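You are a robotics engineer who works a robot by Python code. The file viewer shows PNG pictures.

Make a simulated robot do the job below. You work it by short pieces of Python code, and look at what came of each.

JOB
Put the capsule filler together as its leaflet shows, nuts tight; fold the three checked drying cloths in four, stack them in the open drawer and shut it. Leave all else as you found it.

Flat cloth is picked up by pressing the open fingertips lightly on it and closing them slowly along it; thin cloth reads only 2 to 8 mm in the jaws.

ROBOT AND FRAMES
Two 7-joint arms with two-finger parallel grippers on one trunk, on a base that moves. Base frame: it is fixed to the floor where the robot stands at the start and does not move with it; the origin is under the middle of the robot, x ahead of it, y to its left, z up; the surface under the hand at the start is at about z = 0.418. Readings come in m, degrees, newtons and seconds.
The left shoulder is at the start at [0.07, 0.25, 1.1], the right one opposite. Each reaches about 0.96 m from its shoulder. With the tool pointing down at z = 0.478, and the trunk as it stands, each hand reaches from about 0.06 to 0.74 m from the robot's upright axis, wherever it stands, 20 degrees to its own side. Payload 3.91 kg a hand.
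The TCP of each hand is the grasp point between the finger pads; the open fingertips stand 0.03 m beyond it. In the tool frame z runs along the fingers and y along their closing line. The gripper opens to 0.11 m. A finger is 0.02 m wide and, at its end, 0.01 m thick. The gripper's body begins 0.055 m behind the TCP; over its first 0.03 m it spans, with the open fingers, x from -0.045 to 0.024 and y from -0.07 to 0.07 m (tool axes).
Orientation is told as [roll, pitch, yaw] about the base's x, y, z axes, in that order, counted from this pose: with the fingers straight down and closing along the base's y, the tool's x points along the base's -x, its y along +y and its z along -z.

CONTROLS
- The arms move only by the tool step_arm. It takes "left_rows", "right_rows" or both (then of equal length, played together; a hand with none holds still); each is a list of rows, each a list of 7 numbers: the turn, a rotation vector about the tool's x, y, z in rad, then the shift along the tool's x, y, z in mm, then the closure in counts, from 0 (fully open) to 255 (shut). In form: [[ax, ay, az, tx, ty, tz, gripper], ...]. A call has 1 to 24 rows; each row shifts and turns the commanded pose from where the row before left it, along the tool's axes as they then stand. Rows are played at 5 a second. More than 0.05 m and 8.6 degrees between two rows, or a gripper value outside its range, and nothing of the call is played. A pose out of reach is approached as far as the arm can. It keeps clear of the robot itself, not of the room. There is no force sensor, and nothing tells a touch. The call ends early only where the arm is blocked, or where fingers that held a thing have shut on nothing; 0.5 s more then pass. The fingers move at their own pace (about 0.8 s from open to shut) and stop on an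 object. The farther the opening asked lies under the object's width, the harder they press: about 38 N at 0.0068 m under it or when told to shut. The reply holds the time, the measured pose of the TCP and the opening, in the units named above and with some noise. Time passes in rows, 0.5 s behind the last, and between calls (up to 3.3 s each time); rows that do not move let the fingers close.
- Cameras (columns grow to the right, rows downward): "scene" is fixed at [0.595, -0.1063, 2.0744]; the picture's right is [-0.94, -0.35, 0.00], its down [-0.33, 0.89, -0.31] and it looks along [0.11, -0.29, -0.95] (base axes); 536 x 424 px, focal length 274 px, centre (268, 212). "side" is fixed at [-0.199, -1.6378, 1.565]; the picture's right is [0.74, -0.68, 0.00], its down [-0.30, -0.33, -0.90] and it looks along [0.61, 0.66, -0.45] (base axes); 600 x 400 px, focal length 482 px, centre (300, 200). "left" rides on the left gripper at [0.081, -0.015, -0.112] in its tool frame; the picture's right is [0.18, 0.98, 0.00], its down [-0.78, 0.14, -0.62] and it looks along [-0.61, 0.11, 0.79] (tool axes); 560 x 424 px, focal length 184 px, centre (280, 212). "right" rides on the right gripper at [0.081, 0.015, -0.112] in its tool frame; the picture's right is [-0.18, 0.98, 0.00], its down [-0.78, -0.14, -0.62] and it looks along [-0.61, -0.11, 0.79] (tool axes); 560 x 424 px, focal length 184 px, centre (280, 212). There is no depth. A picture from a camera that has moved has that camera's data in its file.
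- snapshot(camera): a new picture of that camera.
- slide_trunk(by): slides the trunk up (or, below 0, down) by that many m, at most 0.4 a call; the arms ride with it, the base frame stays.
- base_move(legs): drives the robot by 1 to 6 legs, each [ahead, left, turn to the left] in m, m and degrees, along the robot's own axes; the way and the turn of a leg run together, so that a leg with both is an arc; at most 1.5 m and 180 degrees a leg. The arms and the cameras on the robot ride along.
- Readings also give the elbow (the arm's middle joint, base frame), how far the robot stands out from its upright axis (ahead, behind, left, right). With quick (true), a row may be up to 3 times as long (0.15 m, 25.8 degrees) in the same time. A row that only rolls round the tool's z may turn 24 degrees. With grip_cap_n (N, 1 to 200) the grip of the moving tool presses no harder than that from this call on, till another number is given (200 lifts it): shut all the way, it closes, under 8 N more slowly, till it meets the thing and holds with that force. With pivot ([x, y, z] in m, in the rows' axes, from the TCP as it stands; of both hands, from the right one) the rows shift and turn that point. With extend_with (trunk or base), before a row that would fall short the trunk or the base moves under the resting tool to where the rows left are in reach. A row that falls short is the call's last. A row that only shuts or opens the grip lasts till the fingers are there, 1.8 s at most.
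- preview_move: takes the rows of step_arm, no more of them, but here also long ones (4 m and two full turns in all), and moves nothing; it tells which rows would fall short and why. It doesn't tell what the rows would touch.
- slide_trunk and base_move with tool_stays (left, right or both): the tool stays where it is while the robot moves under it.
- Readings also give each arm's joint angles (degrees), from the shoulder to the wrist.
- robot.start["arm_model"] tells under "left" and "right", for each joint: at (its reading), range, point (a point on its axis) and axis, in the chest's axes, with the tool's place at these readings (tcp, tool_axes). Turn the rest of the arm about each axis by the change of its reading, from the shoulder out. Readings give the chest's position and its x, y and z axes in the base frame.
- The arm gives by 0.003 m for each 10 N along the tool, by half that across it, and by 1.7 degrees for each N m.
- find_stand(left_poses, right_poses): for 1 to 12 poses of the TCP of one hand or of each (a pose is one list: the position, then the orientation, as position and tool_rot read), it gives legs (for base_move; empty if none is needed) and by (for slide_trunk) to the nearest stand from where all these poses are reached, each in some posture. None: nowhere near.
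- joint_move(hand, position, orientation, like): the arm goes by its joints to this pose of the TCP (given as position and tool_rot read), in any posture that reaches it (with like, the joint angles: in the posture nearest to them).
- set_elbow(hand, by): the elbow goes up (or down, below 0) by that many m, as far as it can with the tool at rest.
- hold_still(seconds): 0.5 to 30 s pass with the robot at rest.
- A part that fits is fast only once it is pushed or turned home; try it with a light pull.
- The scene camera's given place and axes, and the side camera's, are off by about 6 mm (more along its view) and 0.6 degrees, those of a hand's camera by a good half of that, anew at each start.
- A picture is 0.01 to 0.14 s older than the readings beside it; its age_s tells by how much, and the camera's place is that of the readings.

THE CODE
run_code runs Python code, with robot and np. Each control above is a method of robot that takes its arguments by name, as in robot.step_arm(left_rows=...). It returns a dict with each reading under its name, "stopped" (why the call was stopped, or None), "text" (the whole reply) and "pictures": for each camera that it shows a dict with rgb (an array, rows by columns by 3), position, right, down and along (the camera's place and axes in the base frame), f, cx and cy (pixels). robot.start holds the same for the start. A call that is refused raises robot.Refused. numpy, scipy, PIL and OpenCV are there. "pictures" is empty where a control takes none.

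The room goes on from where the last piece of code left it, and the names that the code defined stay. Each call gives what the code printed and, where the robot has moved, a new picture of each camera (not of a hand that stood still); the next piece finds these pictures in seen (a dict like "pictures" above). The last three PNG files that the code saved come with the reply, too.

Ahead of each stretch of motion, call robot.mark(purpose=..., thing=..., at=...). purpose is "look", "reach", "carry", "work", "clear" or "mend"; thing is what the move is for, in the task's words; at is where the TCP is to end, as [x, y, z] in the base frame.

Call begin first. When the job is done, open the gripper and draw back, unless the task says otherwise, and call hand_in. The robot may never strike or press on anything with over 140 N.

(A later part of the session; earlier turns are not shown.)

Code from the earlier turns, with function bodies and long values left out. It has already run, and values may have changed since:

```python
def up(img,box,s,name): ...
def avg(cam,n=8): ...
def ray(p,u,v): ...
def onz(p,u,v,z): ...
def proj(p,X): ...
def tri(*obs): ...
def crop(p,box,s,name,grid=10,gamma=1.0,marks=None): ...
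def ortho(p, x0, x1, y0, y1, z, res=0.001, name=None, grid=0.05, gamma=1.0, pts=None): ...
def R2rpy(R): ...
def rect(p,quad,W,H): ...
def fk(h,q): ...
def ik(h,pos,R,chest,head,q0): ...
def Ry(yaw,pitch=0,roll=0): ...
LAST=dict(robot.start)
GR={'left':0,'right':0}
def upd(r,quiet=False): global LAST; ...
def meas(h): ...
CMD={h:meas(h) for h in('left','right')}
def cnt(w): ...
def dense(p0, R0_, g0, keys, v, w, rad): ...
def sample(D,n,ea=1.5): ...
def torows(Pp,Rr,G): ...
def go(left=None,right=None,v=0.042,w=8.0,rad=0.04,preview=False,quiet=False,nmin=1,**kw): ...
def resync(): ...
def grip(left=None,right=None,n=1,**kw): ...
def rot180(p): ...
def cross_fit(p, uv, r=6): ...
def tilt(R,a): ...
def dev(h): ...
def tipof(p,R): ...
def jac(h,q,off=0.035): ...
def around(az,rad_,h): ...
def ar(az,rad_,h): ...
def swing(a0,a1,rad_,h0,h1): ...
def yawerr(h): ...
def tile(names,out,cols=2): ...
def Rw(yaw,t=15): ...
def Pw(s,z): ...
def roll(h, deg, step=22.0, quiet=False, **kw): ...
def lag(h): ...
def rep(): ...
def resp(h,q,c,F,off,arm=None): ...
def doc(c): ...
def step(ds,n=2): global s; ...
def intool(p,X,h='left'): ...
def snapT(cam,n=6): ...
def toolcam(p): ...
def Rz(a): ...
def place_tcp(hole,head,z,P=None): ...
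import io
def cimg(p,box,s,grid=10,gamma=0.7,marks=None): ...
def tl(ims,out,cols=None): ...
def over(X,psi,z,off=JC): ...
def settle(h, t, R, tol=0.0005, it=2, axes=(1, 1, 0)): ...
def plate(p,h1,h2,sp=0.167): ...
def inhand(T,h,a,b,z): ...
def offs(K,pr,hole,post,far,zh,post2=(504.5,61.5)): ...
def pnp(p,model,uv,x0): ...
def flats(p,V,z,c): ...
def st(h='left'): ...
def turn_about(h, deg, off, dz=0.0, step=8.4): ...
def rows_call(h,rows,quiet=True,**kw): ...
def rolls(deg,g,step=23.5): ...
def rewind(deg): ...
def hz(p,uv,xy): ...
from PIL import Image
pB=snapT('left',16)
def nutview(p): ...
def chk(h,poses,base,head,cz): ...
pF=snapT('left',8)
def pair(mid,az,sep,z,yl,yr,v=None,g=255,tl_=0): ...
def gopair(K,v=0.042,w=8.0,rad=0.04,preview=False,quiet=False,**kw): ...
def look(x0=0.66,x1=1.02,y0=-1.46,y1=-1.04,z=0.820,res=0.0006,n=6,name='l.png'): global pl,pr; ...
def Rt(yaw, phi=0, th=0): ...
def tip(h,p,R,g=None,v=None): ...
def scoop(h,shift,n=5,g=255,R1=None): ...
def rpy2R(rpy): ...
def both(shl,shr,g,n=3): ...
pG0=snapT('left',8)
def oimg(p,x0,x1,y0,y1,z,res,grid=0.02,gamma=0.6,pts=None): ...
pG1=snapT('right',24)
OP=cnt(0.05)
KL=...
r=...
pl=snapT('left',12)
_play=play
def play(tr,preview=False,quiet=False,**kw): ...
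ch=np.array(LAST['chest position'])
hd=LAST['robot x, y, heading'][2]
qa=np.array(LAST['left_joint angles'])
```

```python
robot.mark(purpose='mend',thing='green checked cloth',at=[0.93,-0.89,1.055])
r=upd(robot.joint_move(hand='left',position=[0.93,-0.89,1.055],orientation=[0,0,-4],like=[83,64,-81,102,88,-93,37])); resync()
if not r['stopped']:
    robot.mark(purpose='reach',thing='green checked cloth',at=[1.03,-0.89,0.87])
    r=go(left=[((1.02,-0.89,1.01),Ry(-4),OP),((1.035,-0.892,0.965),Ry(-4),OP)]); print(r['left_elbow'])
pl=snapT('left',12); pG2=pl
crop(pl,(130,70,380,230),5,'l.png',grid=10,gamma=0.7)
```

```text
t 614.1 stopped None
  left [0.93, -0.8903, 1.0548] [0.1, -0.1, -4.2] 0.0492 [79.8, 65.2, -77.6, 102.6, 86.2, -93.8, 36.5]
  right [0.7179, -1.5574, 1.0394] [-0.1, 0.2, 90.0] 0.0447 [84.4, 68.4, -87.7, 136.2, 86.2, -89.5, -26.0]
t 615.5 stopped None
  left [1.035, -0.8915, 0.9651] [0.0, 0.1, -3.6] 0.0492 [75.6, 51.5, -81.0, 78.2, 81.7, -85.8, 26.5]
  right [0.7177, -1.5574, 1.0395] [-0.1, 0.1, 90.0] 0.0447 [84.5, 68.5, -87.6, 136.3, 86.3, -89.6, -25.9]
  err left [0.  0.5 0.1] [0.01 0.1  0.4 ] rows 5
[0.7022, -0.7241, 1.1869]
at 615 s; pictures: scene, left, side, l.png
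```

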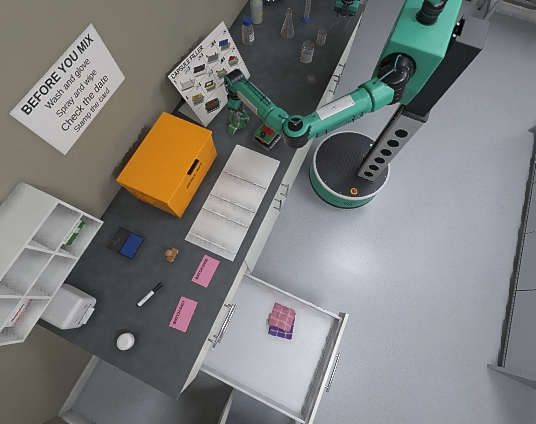

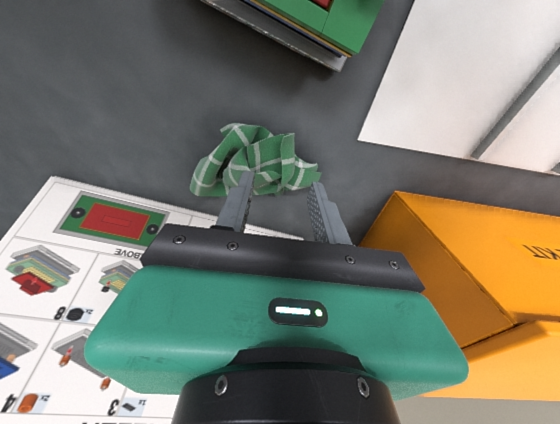

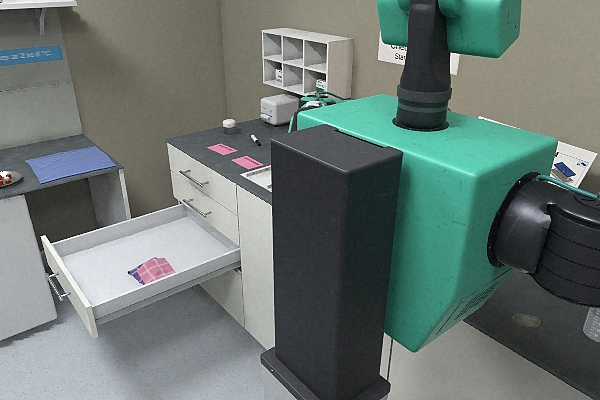

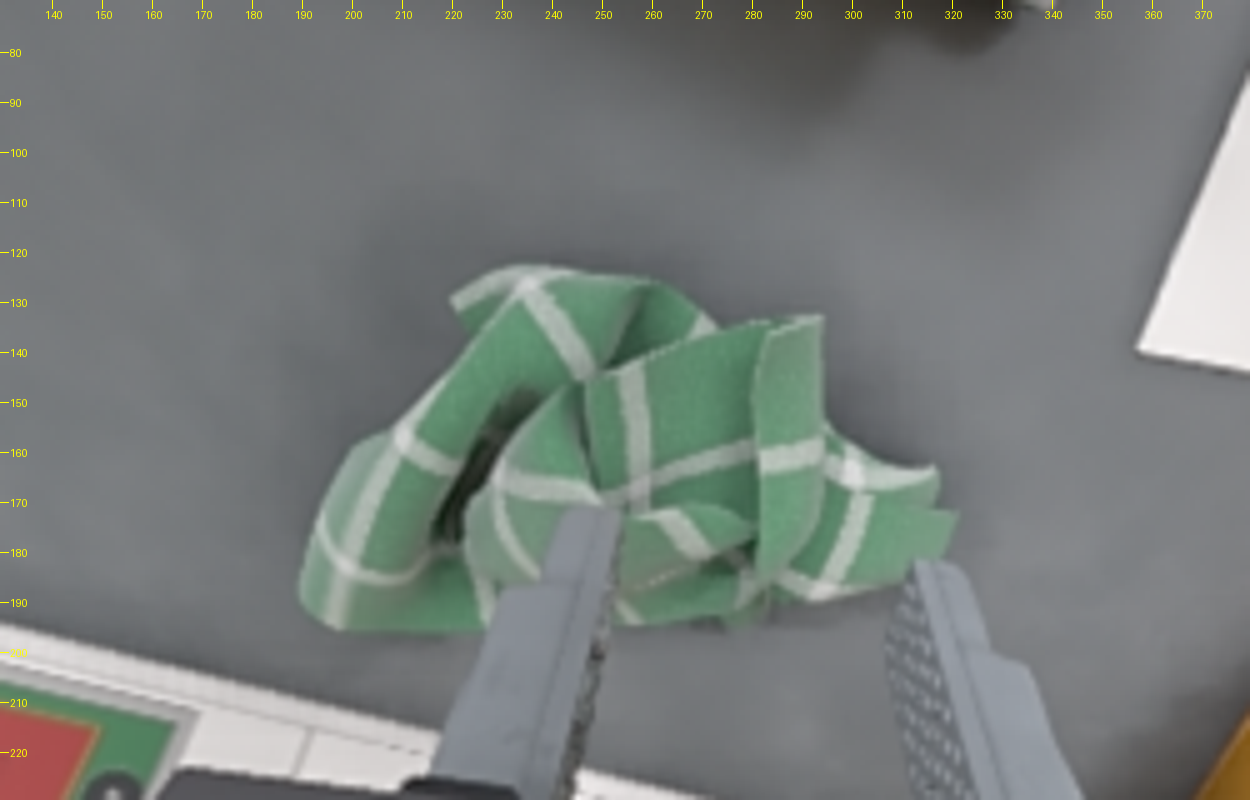

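```python
for nm,a,b in [('corner',(282.5,135.5),(370,83)),('fold end',(294,133),(358,71)),('stripe on edge',(256,142),(392,103)),('edge bend',(246,145),(398,107)),('flap stripe',(281.5,162),(399,57)),('fold stripe',(294,160),(386,41)),('under',(271,134),(370,86)),('left flap cross',(300,163),(389,24))]:
    X,e_=tri((pG2,*a),(pF,*b)); print(nm,X.round(4),e_, proj(pG1,X).round(0))
print(onz(pG2,321,172,0.835),onz(pG2,317,163,0.825))
```

```text
corner [ 1.0127 -0.8916  0.8637] [0.0014, 0.0014] [130. 184.]
fold end [ 1.0118 -0.8778  0.8487] [0.0008, 0.0008] [141. 186.]
stripe on edge [ 1.0204 -0.9198  0.8739] [0.0017, 0.0017] [110. 172.]
edge bend [ 1.0275 -0.9319  0.8648] [0.0013, 0.0013] [105. 164.]
flap stripe [ 1.0424 -0.8891  0.8655] [0.001, 0.001] [115. 188.]
fold stripe [ 1.0428 -0.8728  0.8517] [0.0003, 0.0003] [126. 192.]
under [ 1.0216 -0.9051  0.8281] [0.0009, 0.0009] [133. 169.]
left flap cross [ 1.0495 -0.8636  0.847 ] [0.0018, 0.0018] [128. 195.]
[ 1.0622 -0.8295  0.835 ] [ 1.0536 -0.8358  0.825 ]
at 615 s; pictures: none, as the robot has not moved
```

```python
robot.mark(purpose='reach',thing='green checked cloth',at=[1.024,-0.884,0.872])
OP=cnt(0.044)
go(left=[tip('left',(1.024,-0.884,0.885),Ry(-4),OP),tip('left',(1.024,-0.884,0.839),Ry(-4),OP,0.018)],rad=0.005,quiet=True); st()
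p1=snapT('left',4)
robot.mark(purpose='work',thing='green checked cloth',at=[0.88,-1.22,1.24])
grip(left=255,n=4)
p2=snapT('left',4)
tl([cimg(p1,(190,110,370,240),4,grid=0,gamma=0.7),cimg(p2,(190,110,370,240),4,grid=0,gamma=0.7)],'l.png')
KL=[((1.03,-0.90,1.05),Ry(-4),255),((1.03,-1.08,1.20),Ry(-4),255),((0.90,-1.22,1.25),Ry(-4),255)]
go(left=KL,preview=True)
```

```text
t 617.2 pos [1.0233, -0.8839, 0.8717] rot [0.1, 0.1, -3.6] dev [-0.7  0.1 -0.3] lag [-0.1  0.1 -0.4] w 0.0453 j7 25.3
t 623.5 stopped None
  left [1.0238, -0.8842, 0.8715] [0.0, 0.4, -3.6] 0.0021 [68.2, 50.4, -83.1, 74.9, 79.2, -77.0, 25.1]
  right [0.718, -1.5575, 1.0394] [-0.1, 0.1, 90.0] 0.0447 [84.5, 68.4, -87.7, 136.3, 86.3, -89.6, -26.0]
16 rows: every row is in reach
at 624 s; pictures: scene, left, side, l.png
```

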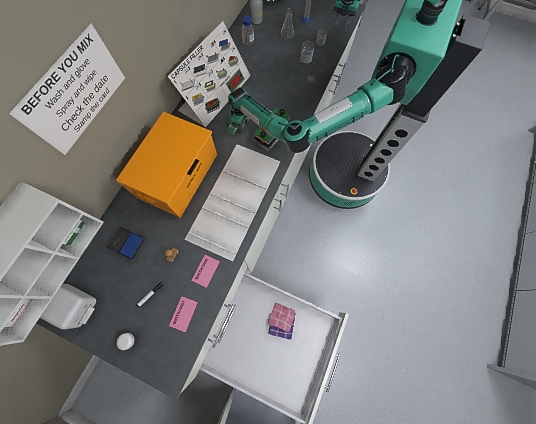

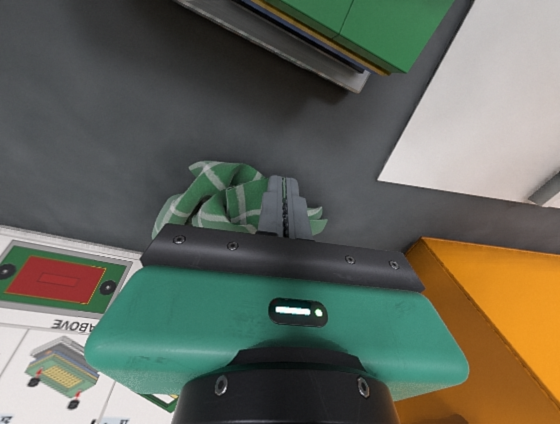

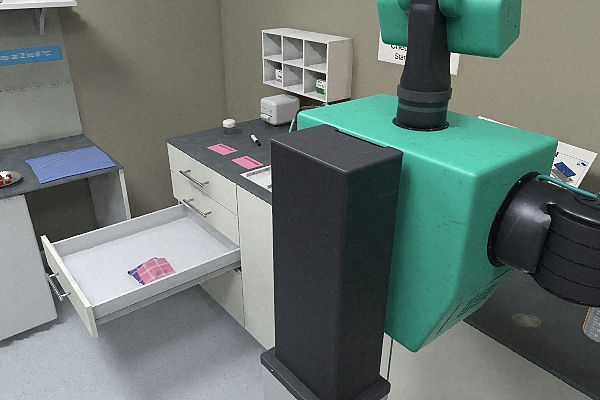

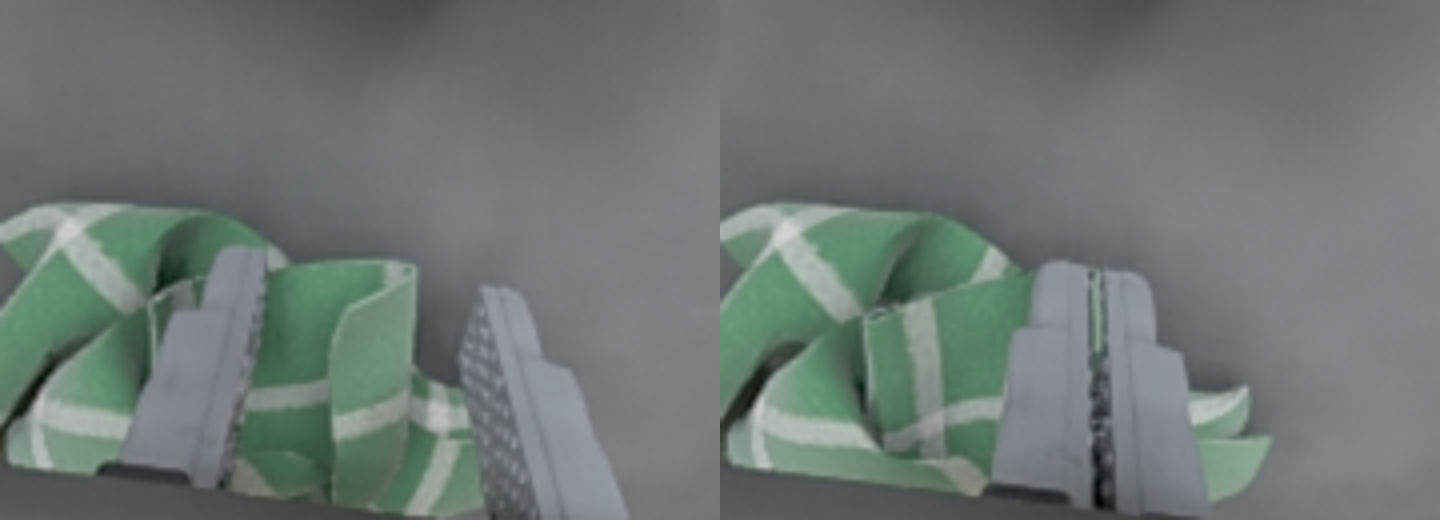

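```python
r=go(left=KL,rad=0.06); print(r['left_elbow'])
robot.hold_still(seconds=1.0)
pl=snapT('left',1); pc=avg('scene',1); ps=avg('side',1)
crop(pl,(180,70,380,240),5,'l.png',grid=10,gamma=0.7)
tl([cimg(pc,(255,20,345,120),7,grid=20,gamma=0.7),cimg(ps,(470,110,600,330),3.2,grid=20,gamma=0.7)],'s.png')
```

```text
t 627.8 stopped None
  left [0.9016, -1.2197, 1.2509] [-0.1, 0.5, -3.7] 0.0021 [107.0, 25.8, -83.6, 94.6, 107.0, -102.2, 71.6]
  right [0.7179, -1.5585, 1.0392] [-0.1, 0.1, 90.0] 0.0447 [84.6, 68.4, -87.6, 136.3, 86.4, -89.6, -26.0]
  err left [1.6 0.3 0.9] [-0.07  0.51  0.3 ] rows 16
[0.7879, -0.874, 1.3601]
at 629 s; pictures: scene, left, side, l.png, s.png
```

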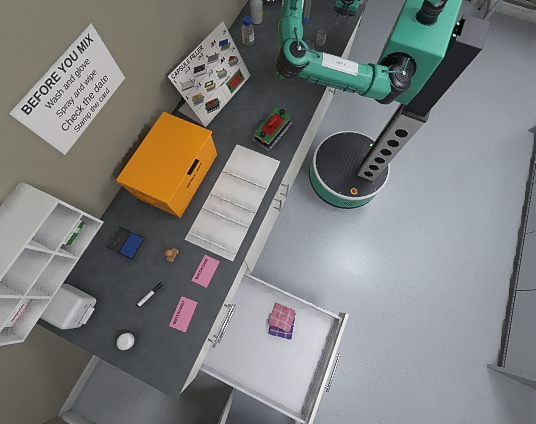

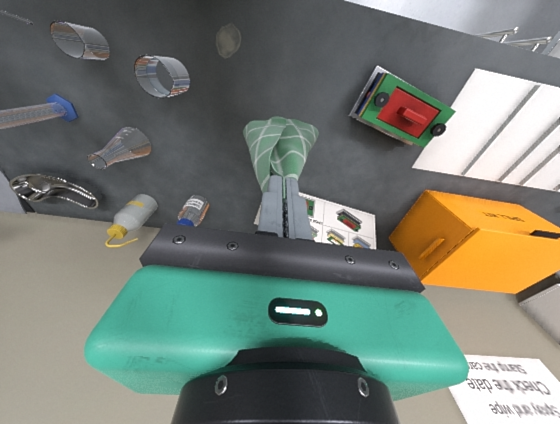

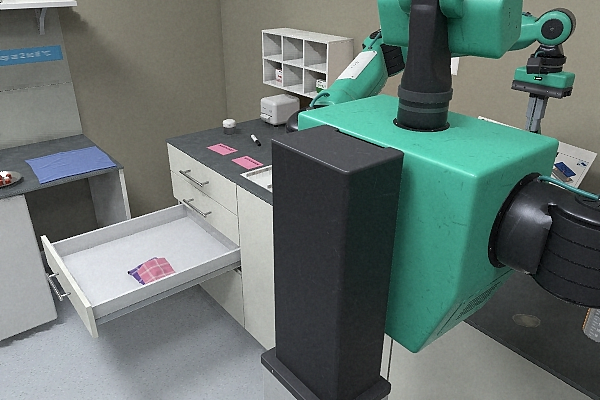

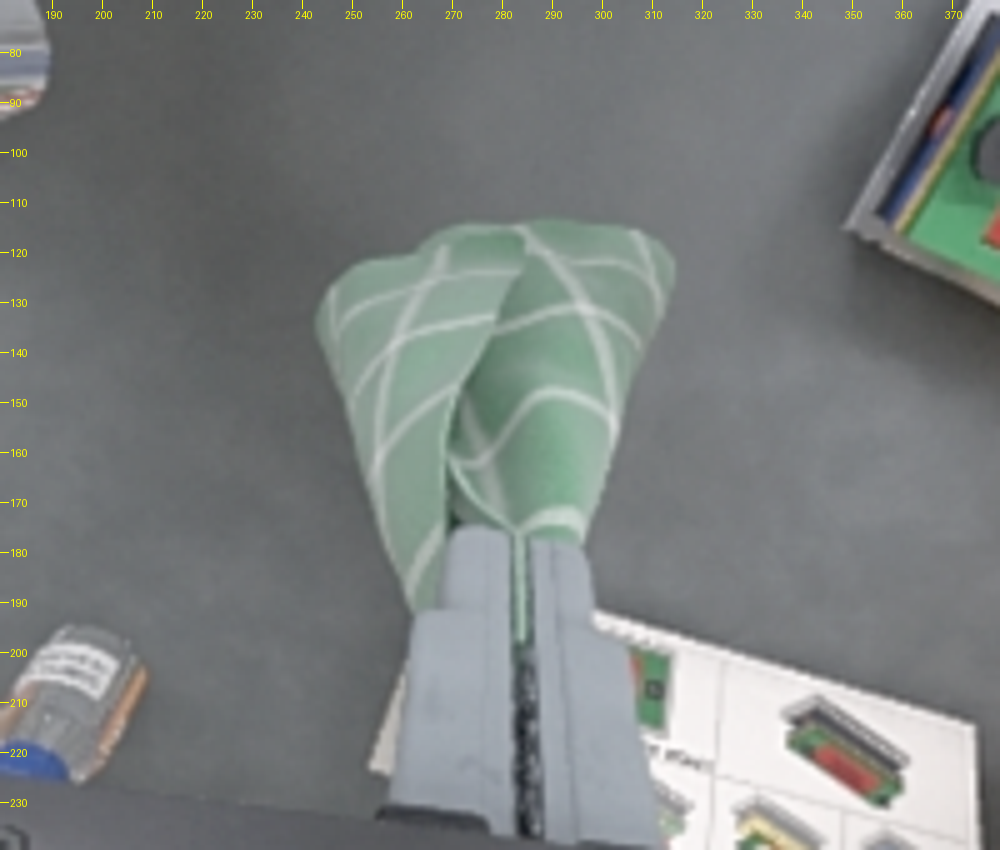

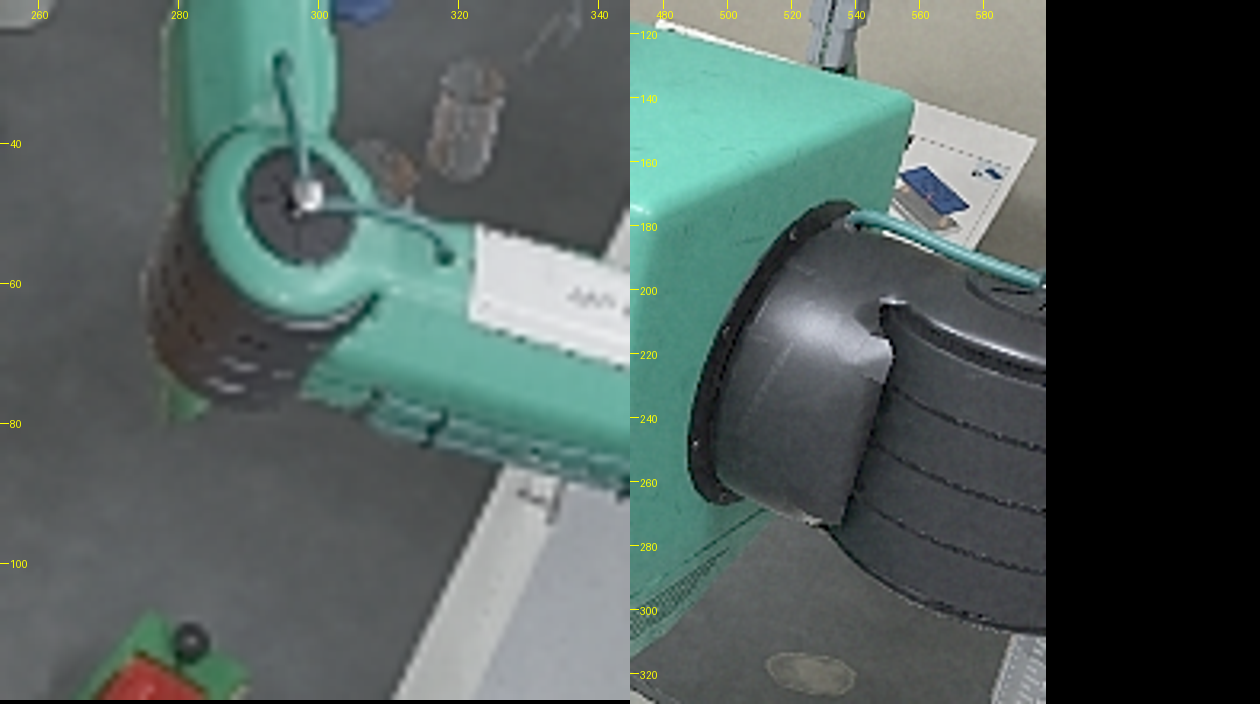

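```python
robot.mark(purpose='work',thing='green checked cloth',at=[1.04,-1.21,0.92])
KL=[((0.775,-1.26,1.19),Ry(-4),255),((0.80,-1.26,1.09),Ry(-12),255,0.035),((0.91,-1.24,0.99),Ry(-65),255,0.035),((1.04,-1.21,0.925),Ry(-135),255,0.035)]
go(left=KL,rad=0.04,preview=True)
```

```text
23 rows: every row is in reach
at 630 s; pictures: scene, side
```

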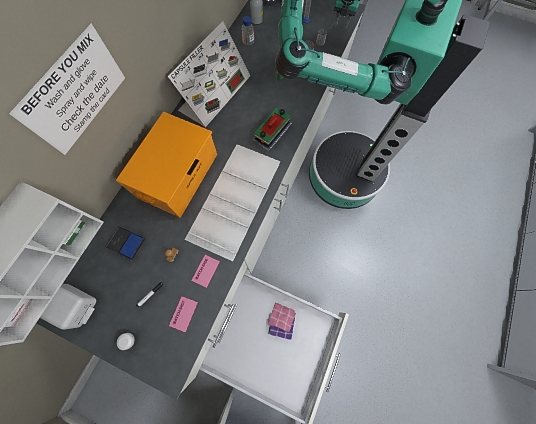

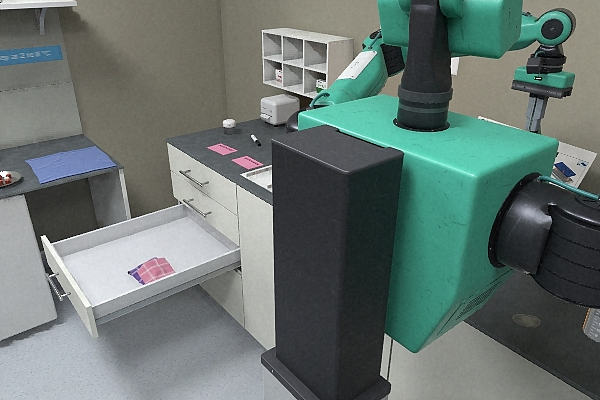

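```python
r=go(left=KL,rad=0.04)
robot.mark(purpose='reach',thing='green checked cloth',at=[0.82,-1.27,0.87])
KR=[((0.80,-1.33,1.01),Ry(15),cnt(0.045))]
go(right=KR,preview=True)
if not r['stopped']: r=go(right=KR)
pr=snapT('right',10); pl=snapT('left',6); pc=avg('scene',8)
tl([oimg(pr,0.66,1.08,-1.46,-1.06,0.825,0.0005,0.05),oimg(pl,0.66,1.08,-1.46,-1.06,0.825,0.0005,0.05)],'l.png')
```

```text
t 638.4 stopped None
  left [1.0411, -1.209, 0.9249] [0.0, -0.2, -134.8] 0.0021 [82.6, 18.8, -98.1, 69.2, 87.1, -77.5, -79.8]
  right [0.7178, -1.5586, 1.0392] [-0.1, 0.1, 90.0] 0.0447 [84.6, 68.5, -87.6, 136.4, 86.4, -89.6, -25.9]
  err left [ 1.1  1.  -0.1] [-0.14  0.14  0.2 ] rows 23
11 rows: every row is in reach
t 641.1 stopped None
  left [1.0409, -1.2086, 0.9249] [0.0, -0.2, -134.8] 0.0021 [82.6, 18.8, -98.2, 69.5, 87.1, -77.5, -79.6]
  right [0.7995, -1.33, 1.0103] [-0.1, -0.2, 15.1] 0.0447 [81.1, 27.4, -87.9, 116.4, 81.5, -91.7, 69.8]
  err right [-0.5  0.   0.3] [-0.04 -0.22  0.1 ] rows 11
at 641 s; pictures: scene, right, left, side, l.png
```

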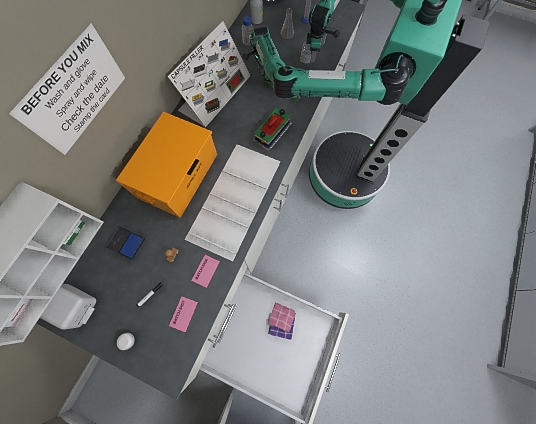

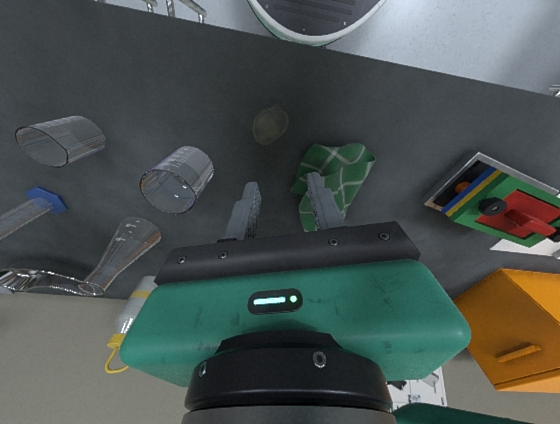

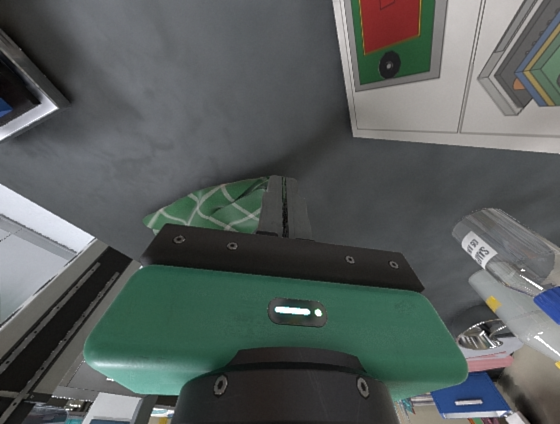

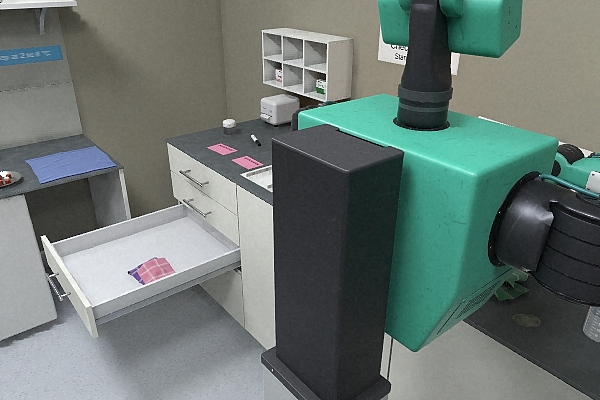

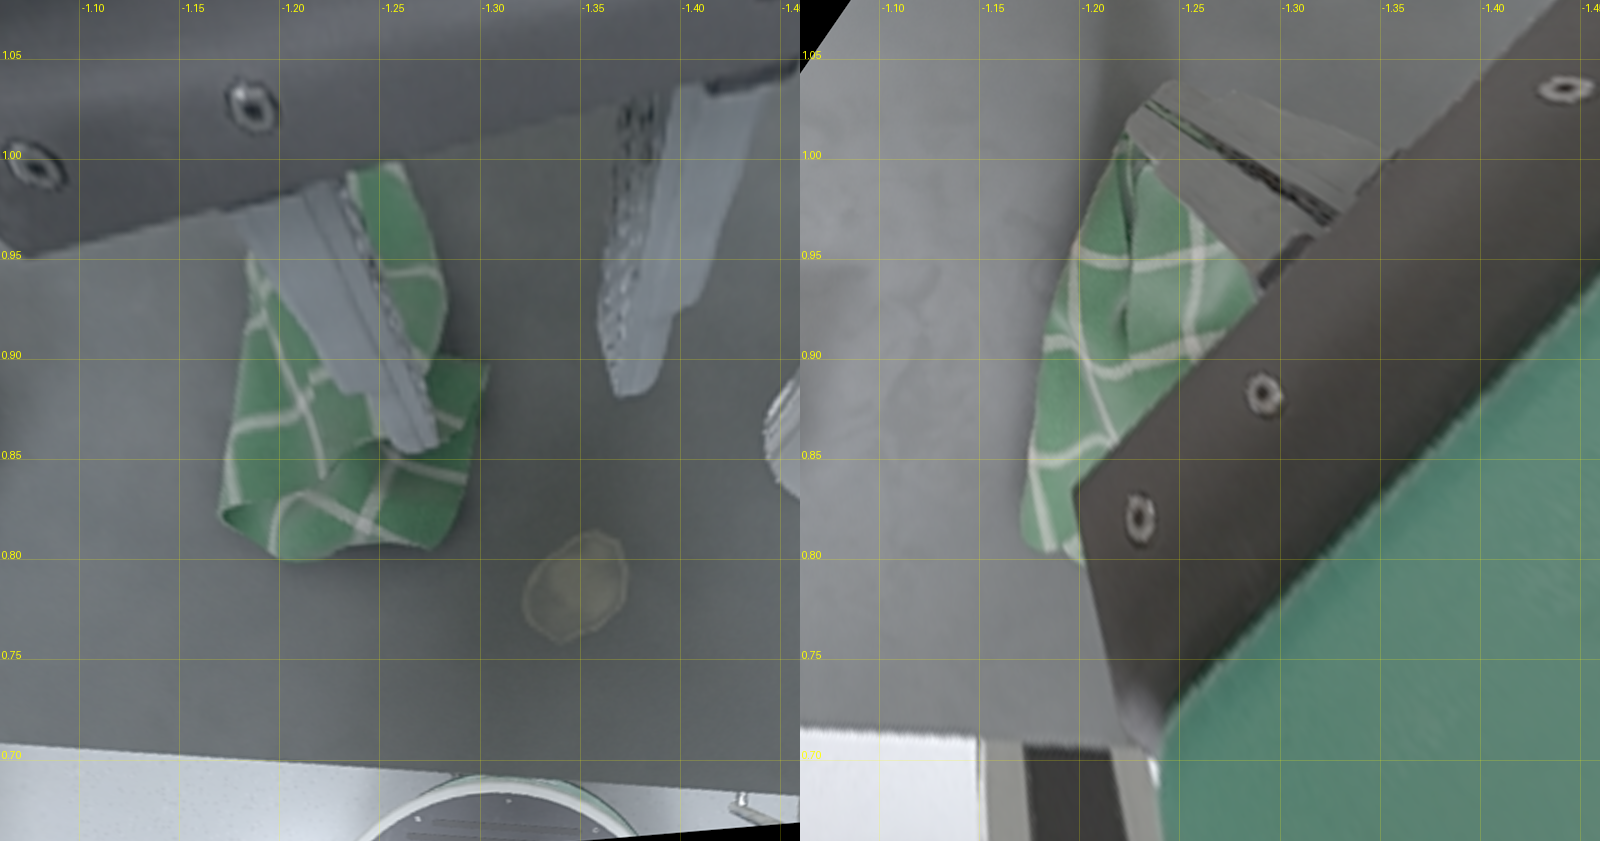

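```python
pr1=pr
r=go(right=[((0.852,-1.245,0.965),Ry(10),cnt(0.075))])
pr=snapT('right',16); pr2=pr
crop(pr,(190,80,390,245),6,'r.png',grid=10,gamma=0.6)
crop(pr1,(280,135,385,235),9,'s.png',grid=10,gamma=0.6)
crop(pl,(135,165,300,245),7,'l.png',grid=10,gamma=0.6)
```

```text
t 642.7 stopped None
  left [1.0407, -1.2082, 0.925] [0.0, -0.2, -134.8] 0.0021 [82.6, 18.8, -98.2, 69.5, 87.1, -77.5, -79.5]
  right [0.8521, -1.2448, 0.965] [-0.1, -0.1, 10.1] 0.0747 [77.6, 13.8, -89.6, 98.9, 77.3, -89.4, 71.2]
  err right [0.1 0.2 0. ] [-0.08 -0.12  0.1 ] rows 5
at 643 s; pictures: scene, right, side, r.png, s.png, l.png
```

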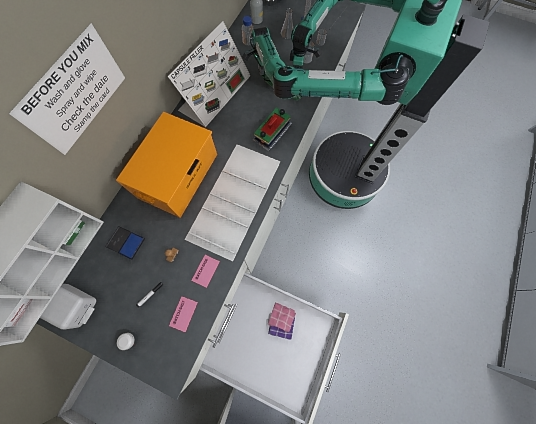

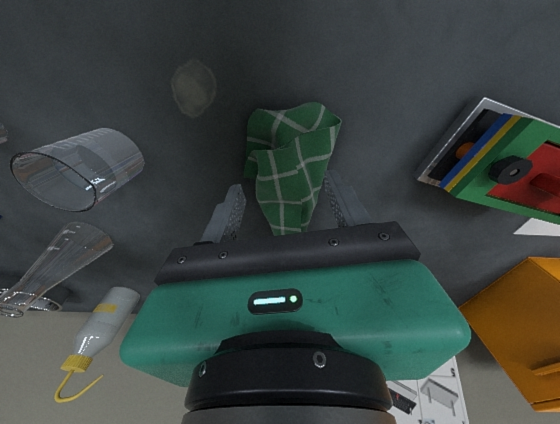

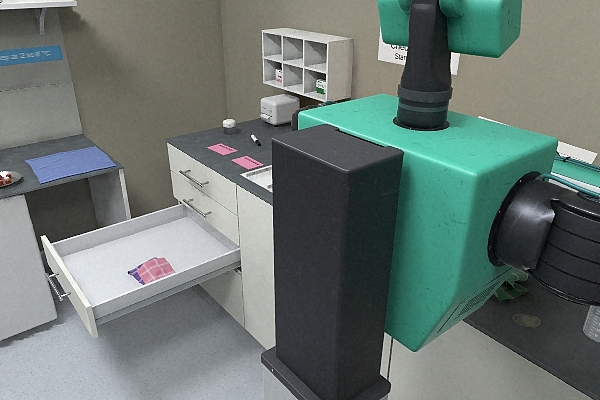

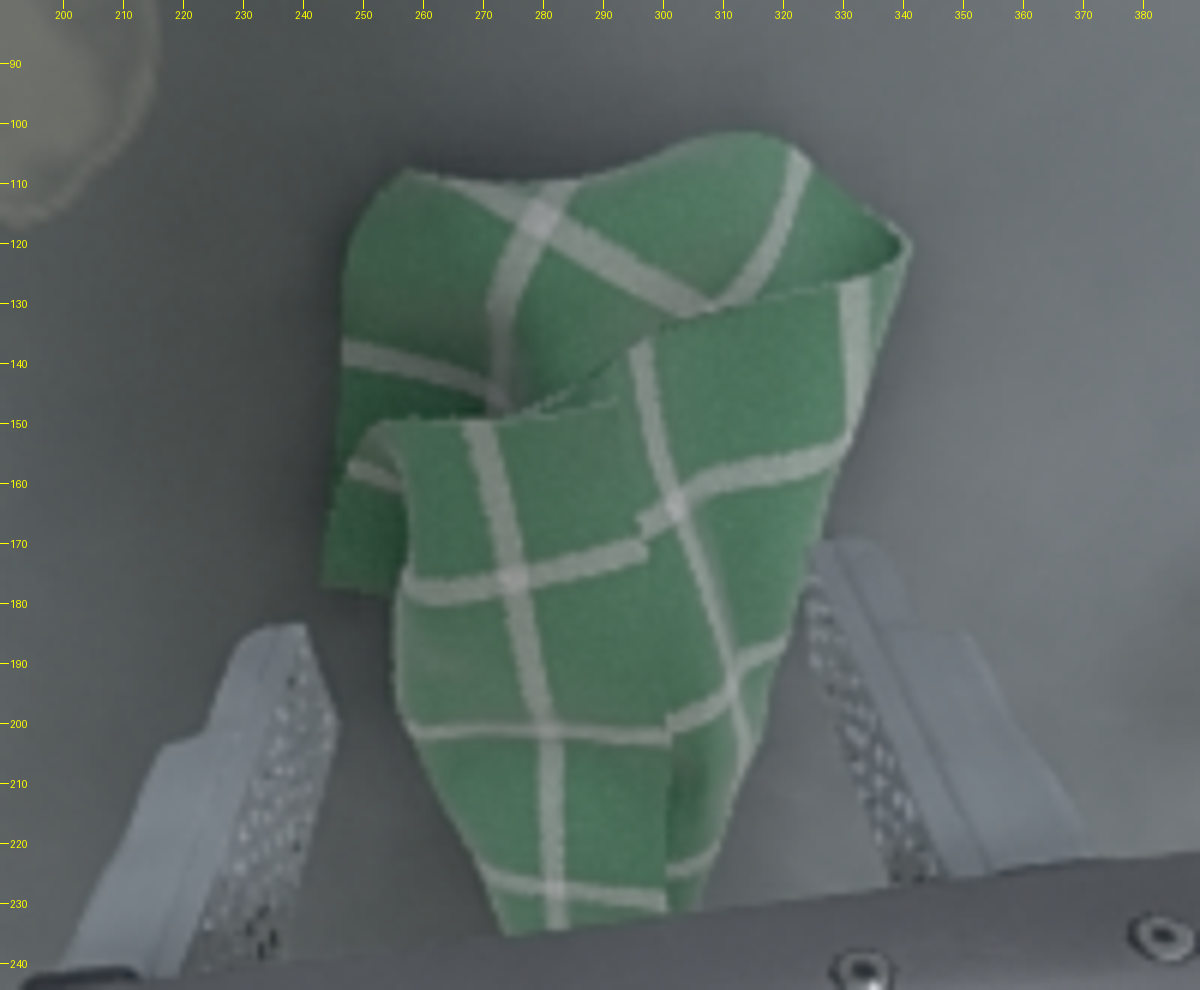

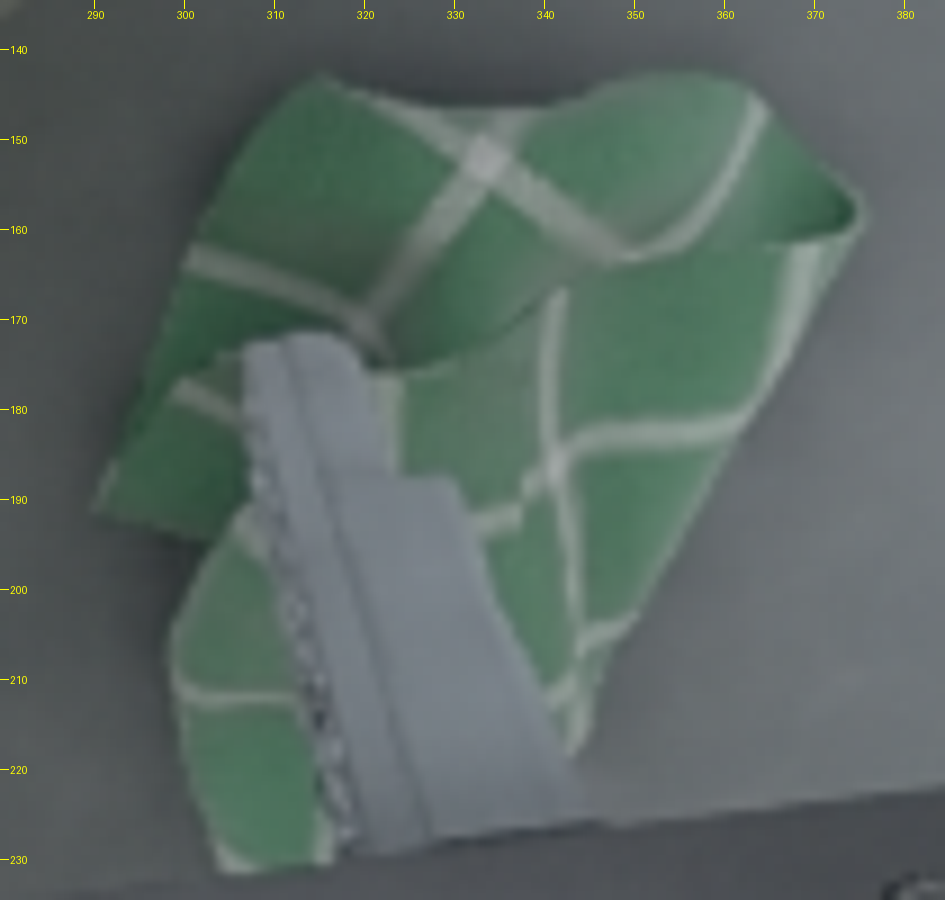

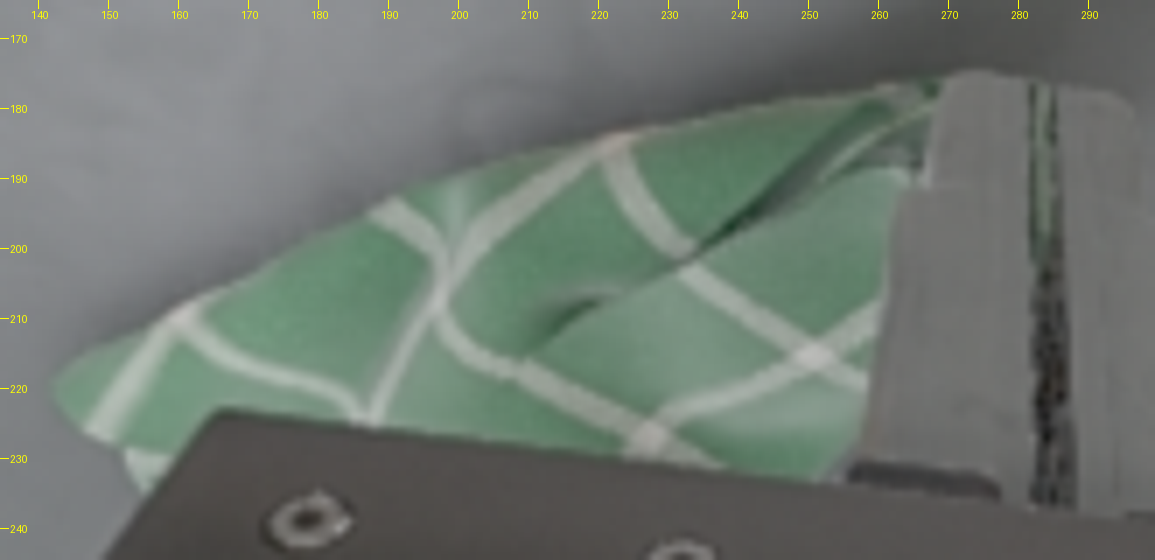

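```python
for nm,a,b in [('F stripe at front edge',(269.3,149.5),(322.5,176)),('F stripe at E2',(297,171),(337,191.5)),('other cross',(302,163),(341,186)),('other stripe end',(296,136),(342,166.5)),('F side stripe 2',(258,201),(299.5,211)),('side stripe',(248,157),(299,177.5)),('fold pt',(243,177),(289.5,191)),('bottom cross',(279.5,115),(333.5,152)),('bottom cross2',(273,145),(320,170.5)),('other side',(341,121),(375,158))]:
    X,e_=tri((pr2,*a),(pr1,*b)); print(nm,X.round(4),e_,proj(pl,X).round(0))
for z in(0.835,0.84,0.845,0.85): print(z,onz(pr2,293,146,z).round(4),onz(pr2,275,176,z).round(4),onz(pr2,256,160,z).round(4))
print(tri((pr2,280.5,201.5),(pl,227,227)),tri((pr2,282,227.5),(pl,250.5,215.5)),tri((pr2,301,202.5),(pl,209,217)))
```

```text
F stripe at front edge [ 0.8467 -1.259   0.8551] [0.0002, 0.0002] [196. 257.]
F stripe at E2 [ 0.8807 -1.2227  0.8424] [0.0004, 0.0004] [195. 229.]
other cross [ 0.8725 -1.216   0.8355] [0.0, 0.0] [189. 225.]
other stripe end [ 0.8357 -1.226   0.8379] [0.0005, 0.0005] [179. 240.]
F side stripe 2 [ 0.9348 -1.2812  0.8362] [0.0006, 0.0006] [250. 234.]
side stripe [ 0.8678 -1.2913  0.8251] [0.0002, 0.0002] [225. 249.]
fold pt [ 0.9028 -1.304   0.8167] [0.0006, 0.0006] [246. 241.]
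bottom cross [ 0.8123 -1.2466  0.8394] [0.0001, 0.0001] [180. 253.]
bottom cross2 [ 0.8525 -1.2559  0.8216] [0.0001, 0.0001] [204. 239.]
other side [ 0.8224 -1.1688  0.8218] [0.0002, 0.0002] [146. 214.]
0.835 [ 0.8495 -1.2293  0.835 ] [ 0.8924 -1.2535  0.835 ] [ 0.8683 -1.279   0.835 ]
0.84 [ 0.8478 -1.2296  0.84  ] [ 0.8899 -1.2534  0.84  ] [ 0.8663 -1.2783  0.84  ]
0.845 [ 0.8461 -1.2299  0.845 ] [ 0.8874 -1.2532  0.845 ] [ 0.8642 -1.2776  0.845 ]
0.85 [ 0.8445 -1.2303  0.85  ] [ 0.8848 -1.253   0.85  ] [ 0.8622 -1.2769  0.85  ]
(array([ 0.9273, -1.2444,  0.8485]), [0.0014, 0.0014]) (array([ 0.9731, -1.2422,  0.8566]), [0.0011, 0.0011]) (array([ 0.9255, -1.2146,  0.8542]), [0.0008, 0.0008])
at 643 s; pictures: none, as the robot has not moved
```

```python
robot.mark(purpose='reach',thing='green checked cloth',at=[0.858,-1.262,0.877])
OP=cnt(0.060)
go(right=[((0.858,-1.262,0.91),Ry(5),OP),((0.858,-1.262,0.8765),Ry(5),OP,0.015)],rad=0.005,quiet=True); st('right')
p1=snapT('right',6)
robot.mark(purpose='work',thing='green checked cloth',at=[0.858,-1.267,0.877])
scoop('right',(0,-0.005,0),n=5); st('right')
p2=snapT('right',6)
tl([cimg(p1,(210,100,370,245),4.5,grid=0,gamma=0.55),cimg(p2,(210,100,370,245),4.5,grid=0,gamma=0.55)],'l.png')
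```

```text
t 644.1 pos [0.858, -1.2618, 0.877] rot [-0.1, 0.1, 5.0] dev [0.  0.2 0.5] lag [ 0.1  0.1 -0. ] w 0.0597 j7 72.7
t 645.6 pos [0.8583, -1.2666, 0.8767] rot [0.0, -0.1, 5.0] dev [0.3 0.4 0.2] lag [ 0.  -0.1 -0. ] w 0.0048 j7 72.5
at 646 s; pictures: scene, right, side, l.png
```

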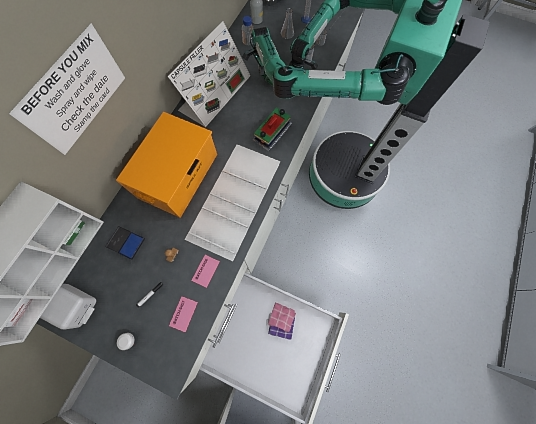

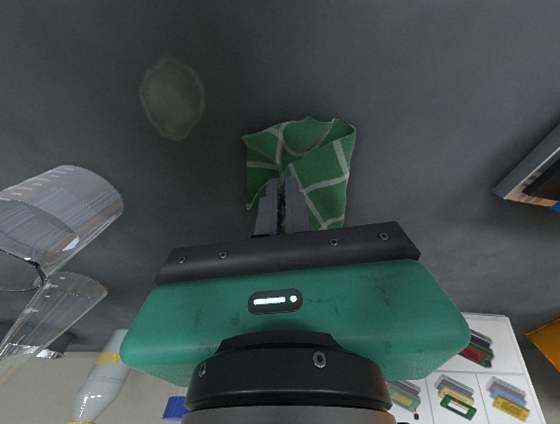

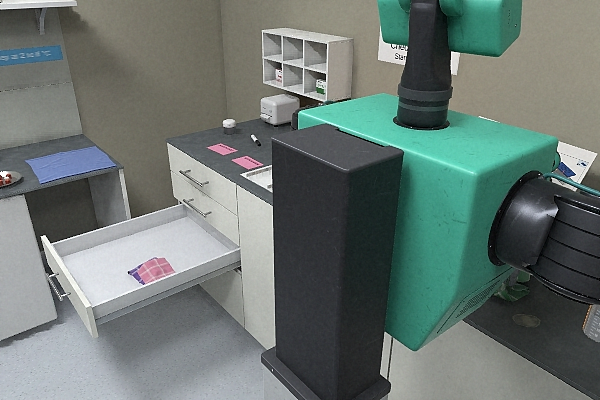

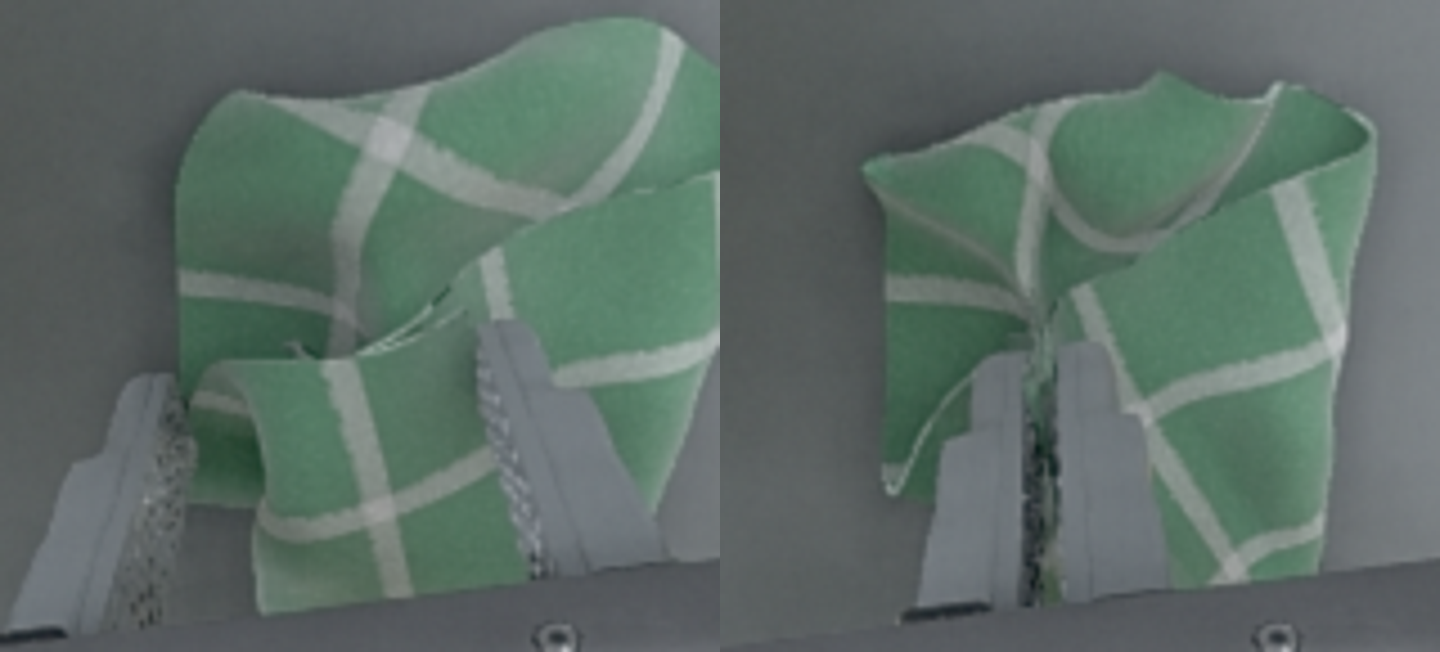

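```python
robot.mark(purpose='work',thing='green checked cloth',at=[0.865,-1.30,0.935])
go(right=[((0.865,-1.30,0.935),Ry(10),255,0.02)],quiet=True); st('right')
p2=snapT('right',6); pl=snapT('left',6); ps=avg('side',6)
tl([cimg(p2,(210,90,400,245),4.2,grid=0,gamma=0.55),cimg(pl,(120,150,310,260),4.2,grid=0,gamma=0.55)],'l.png')
crop(ps,(485,255,560,320),10,'s.png',grid=0,gamma=0.55)
```

```text
t 647.0 pos [0.8649, -1.2997, 0.9354] rot [0.0, -0.1, 10.1] dev [-0.1  0.3  0.4] lag [-0.  -0.1 -0.1] w 0.0045 j7 66.3
at 647 s; pictures: scene, right, side, l.png, s.png
```

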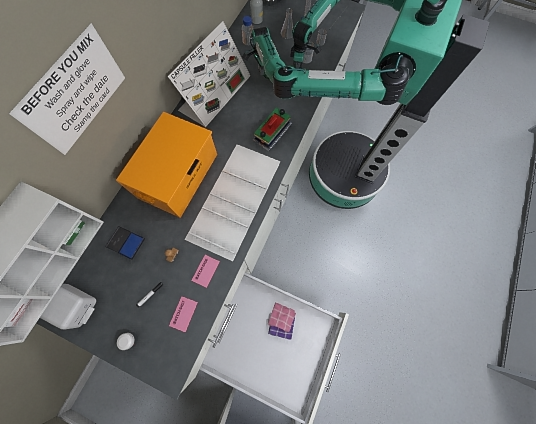

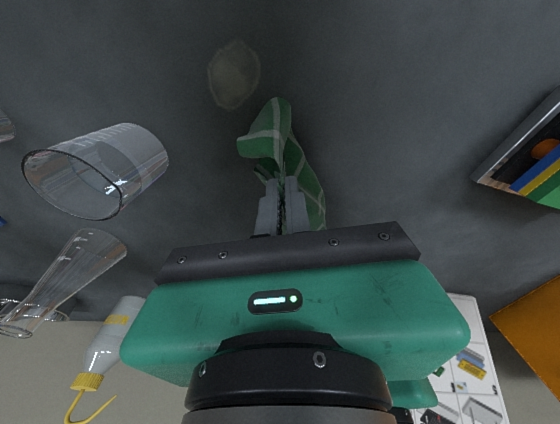

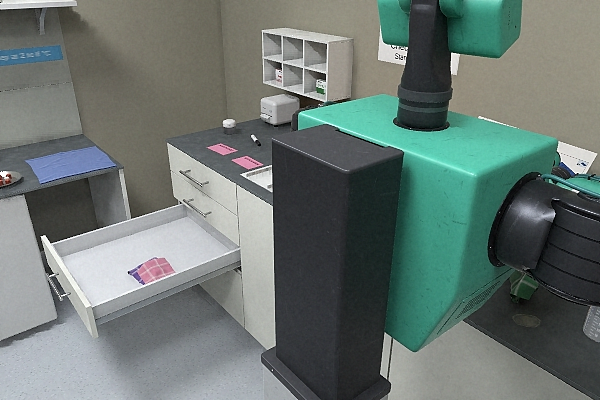

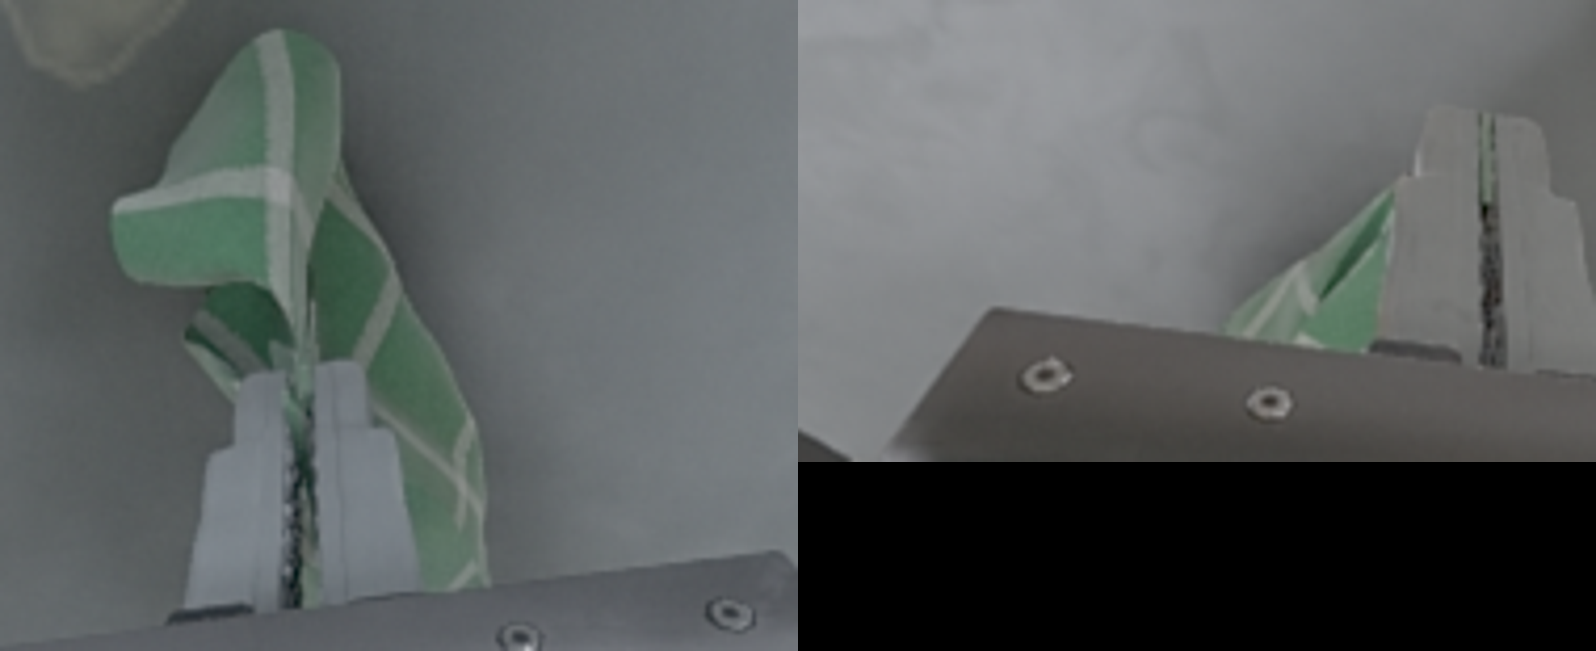

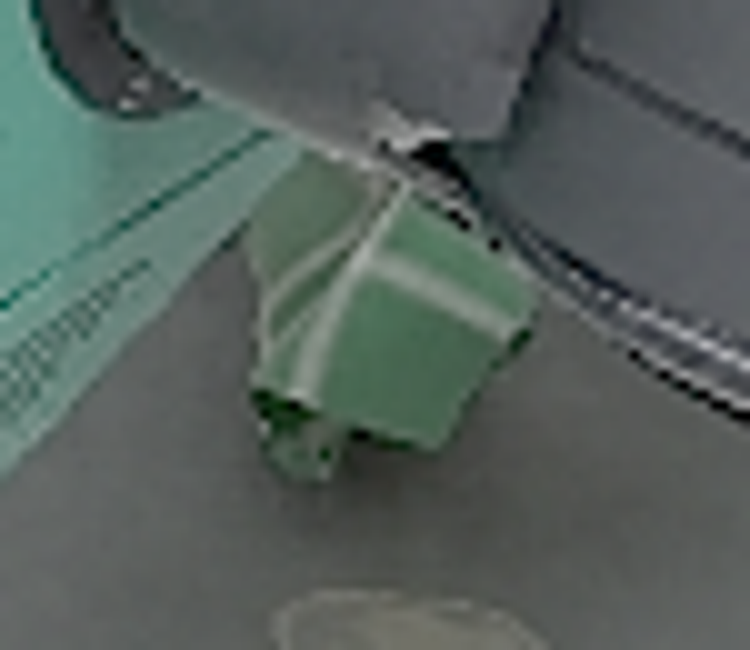

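```python
import inspect
print(st('left'),st('right'))
```

```text
t 647.0 pos [1.0409, -1.2082, 0.9249] rot [0.0, -0.2, -134.8] dev [ 0.9  1.8 -0.1] lag [-0.  -0.2 -0.2] w 0.0021 j7 -79.6
t 647.0 pos [0.8649, -1.2997, 0.9354] rot [0.0, -0.1, 10.1] dev [-0.1  0.3  0.4] lag [-0.  -0.1 -0.1] w 0.0045 j7 66.3
None None
at 647 s; pictures: none, as the robot has not moved
```

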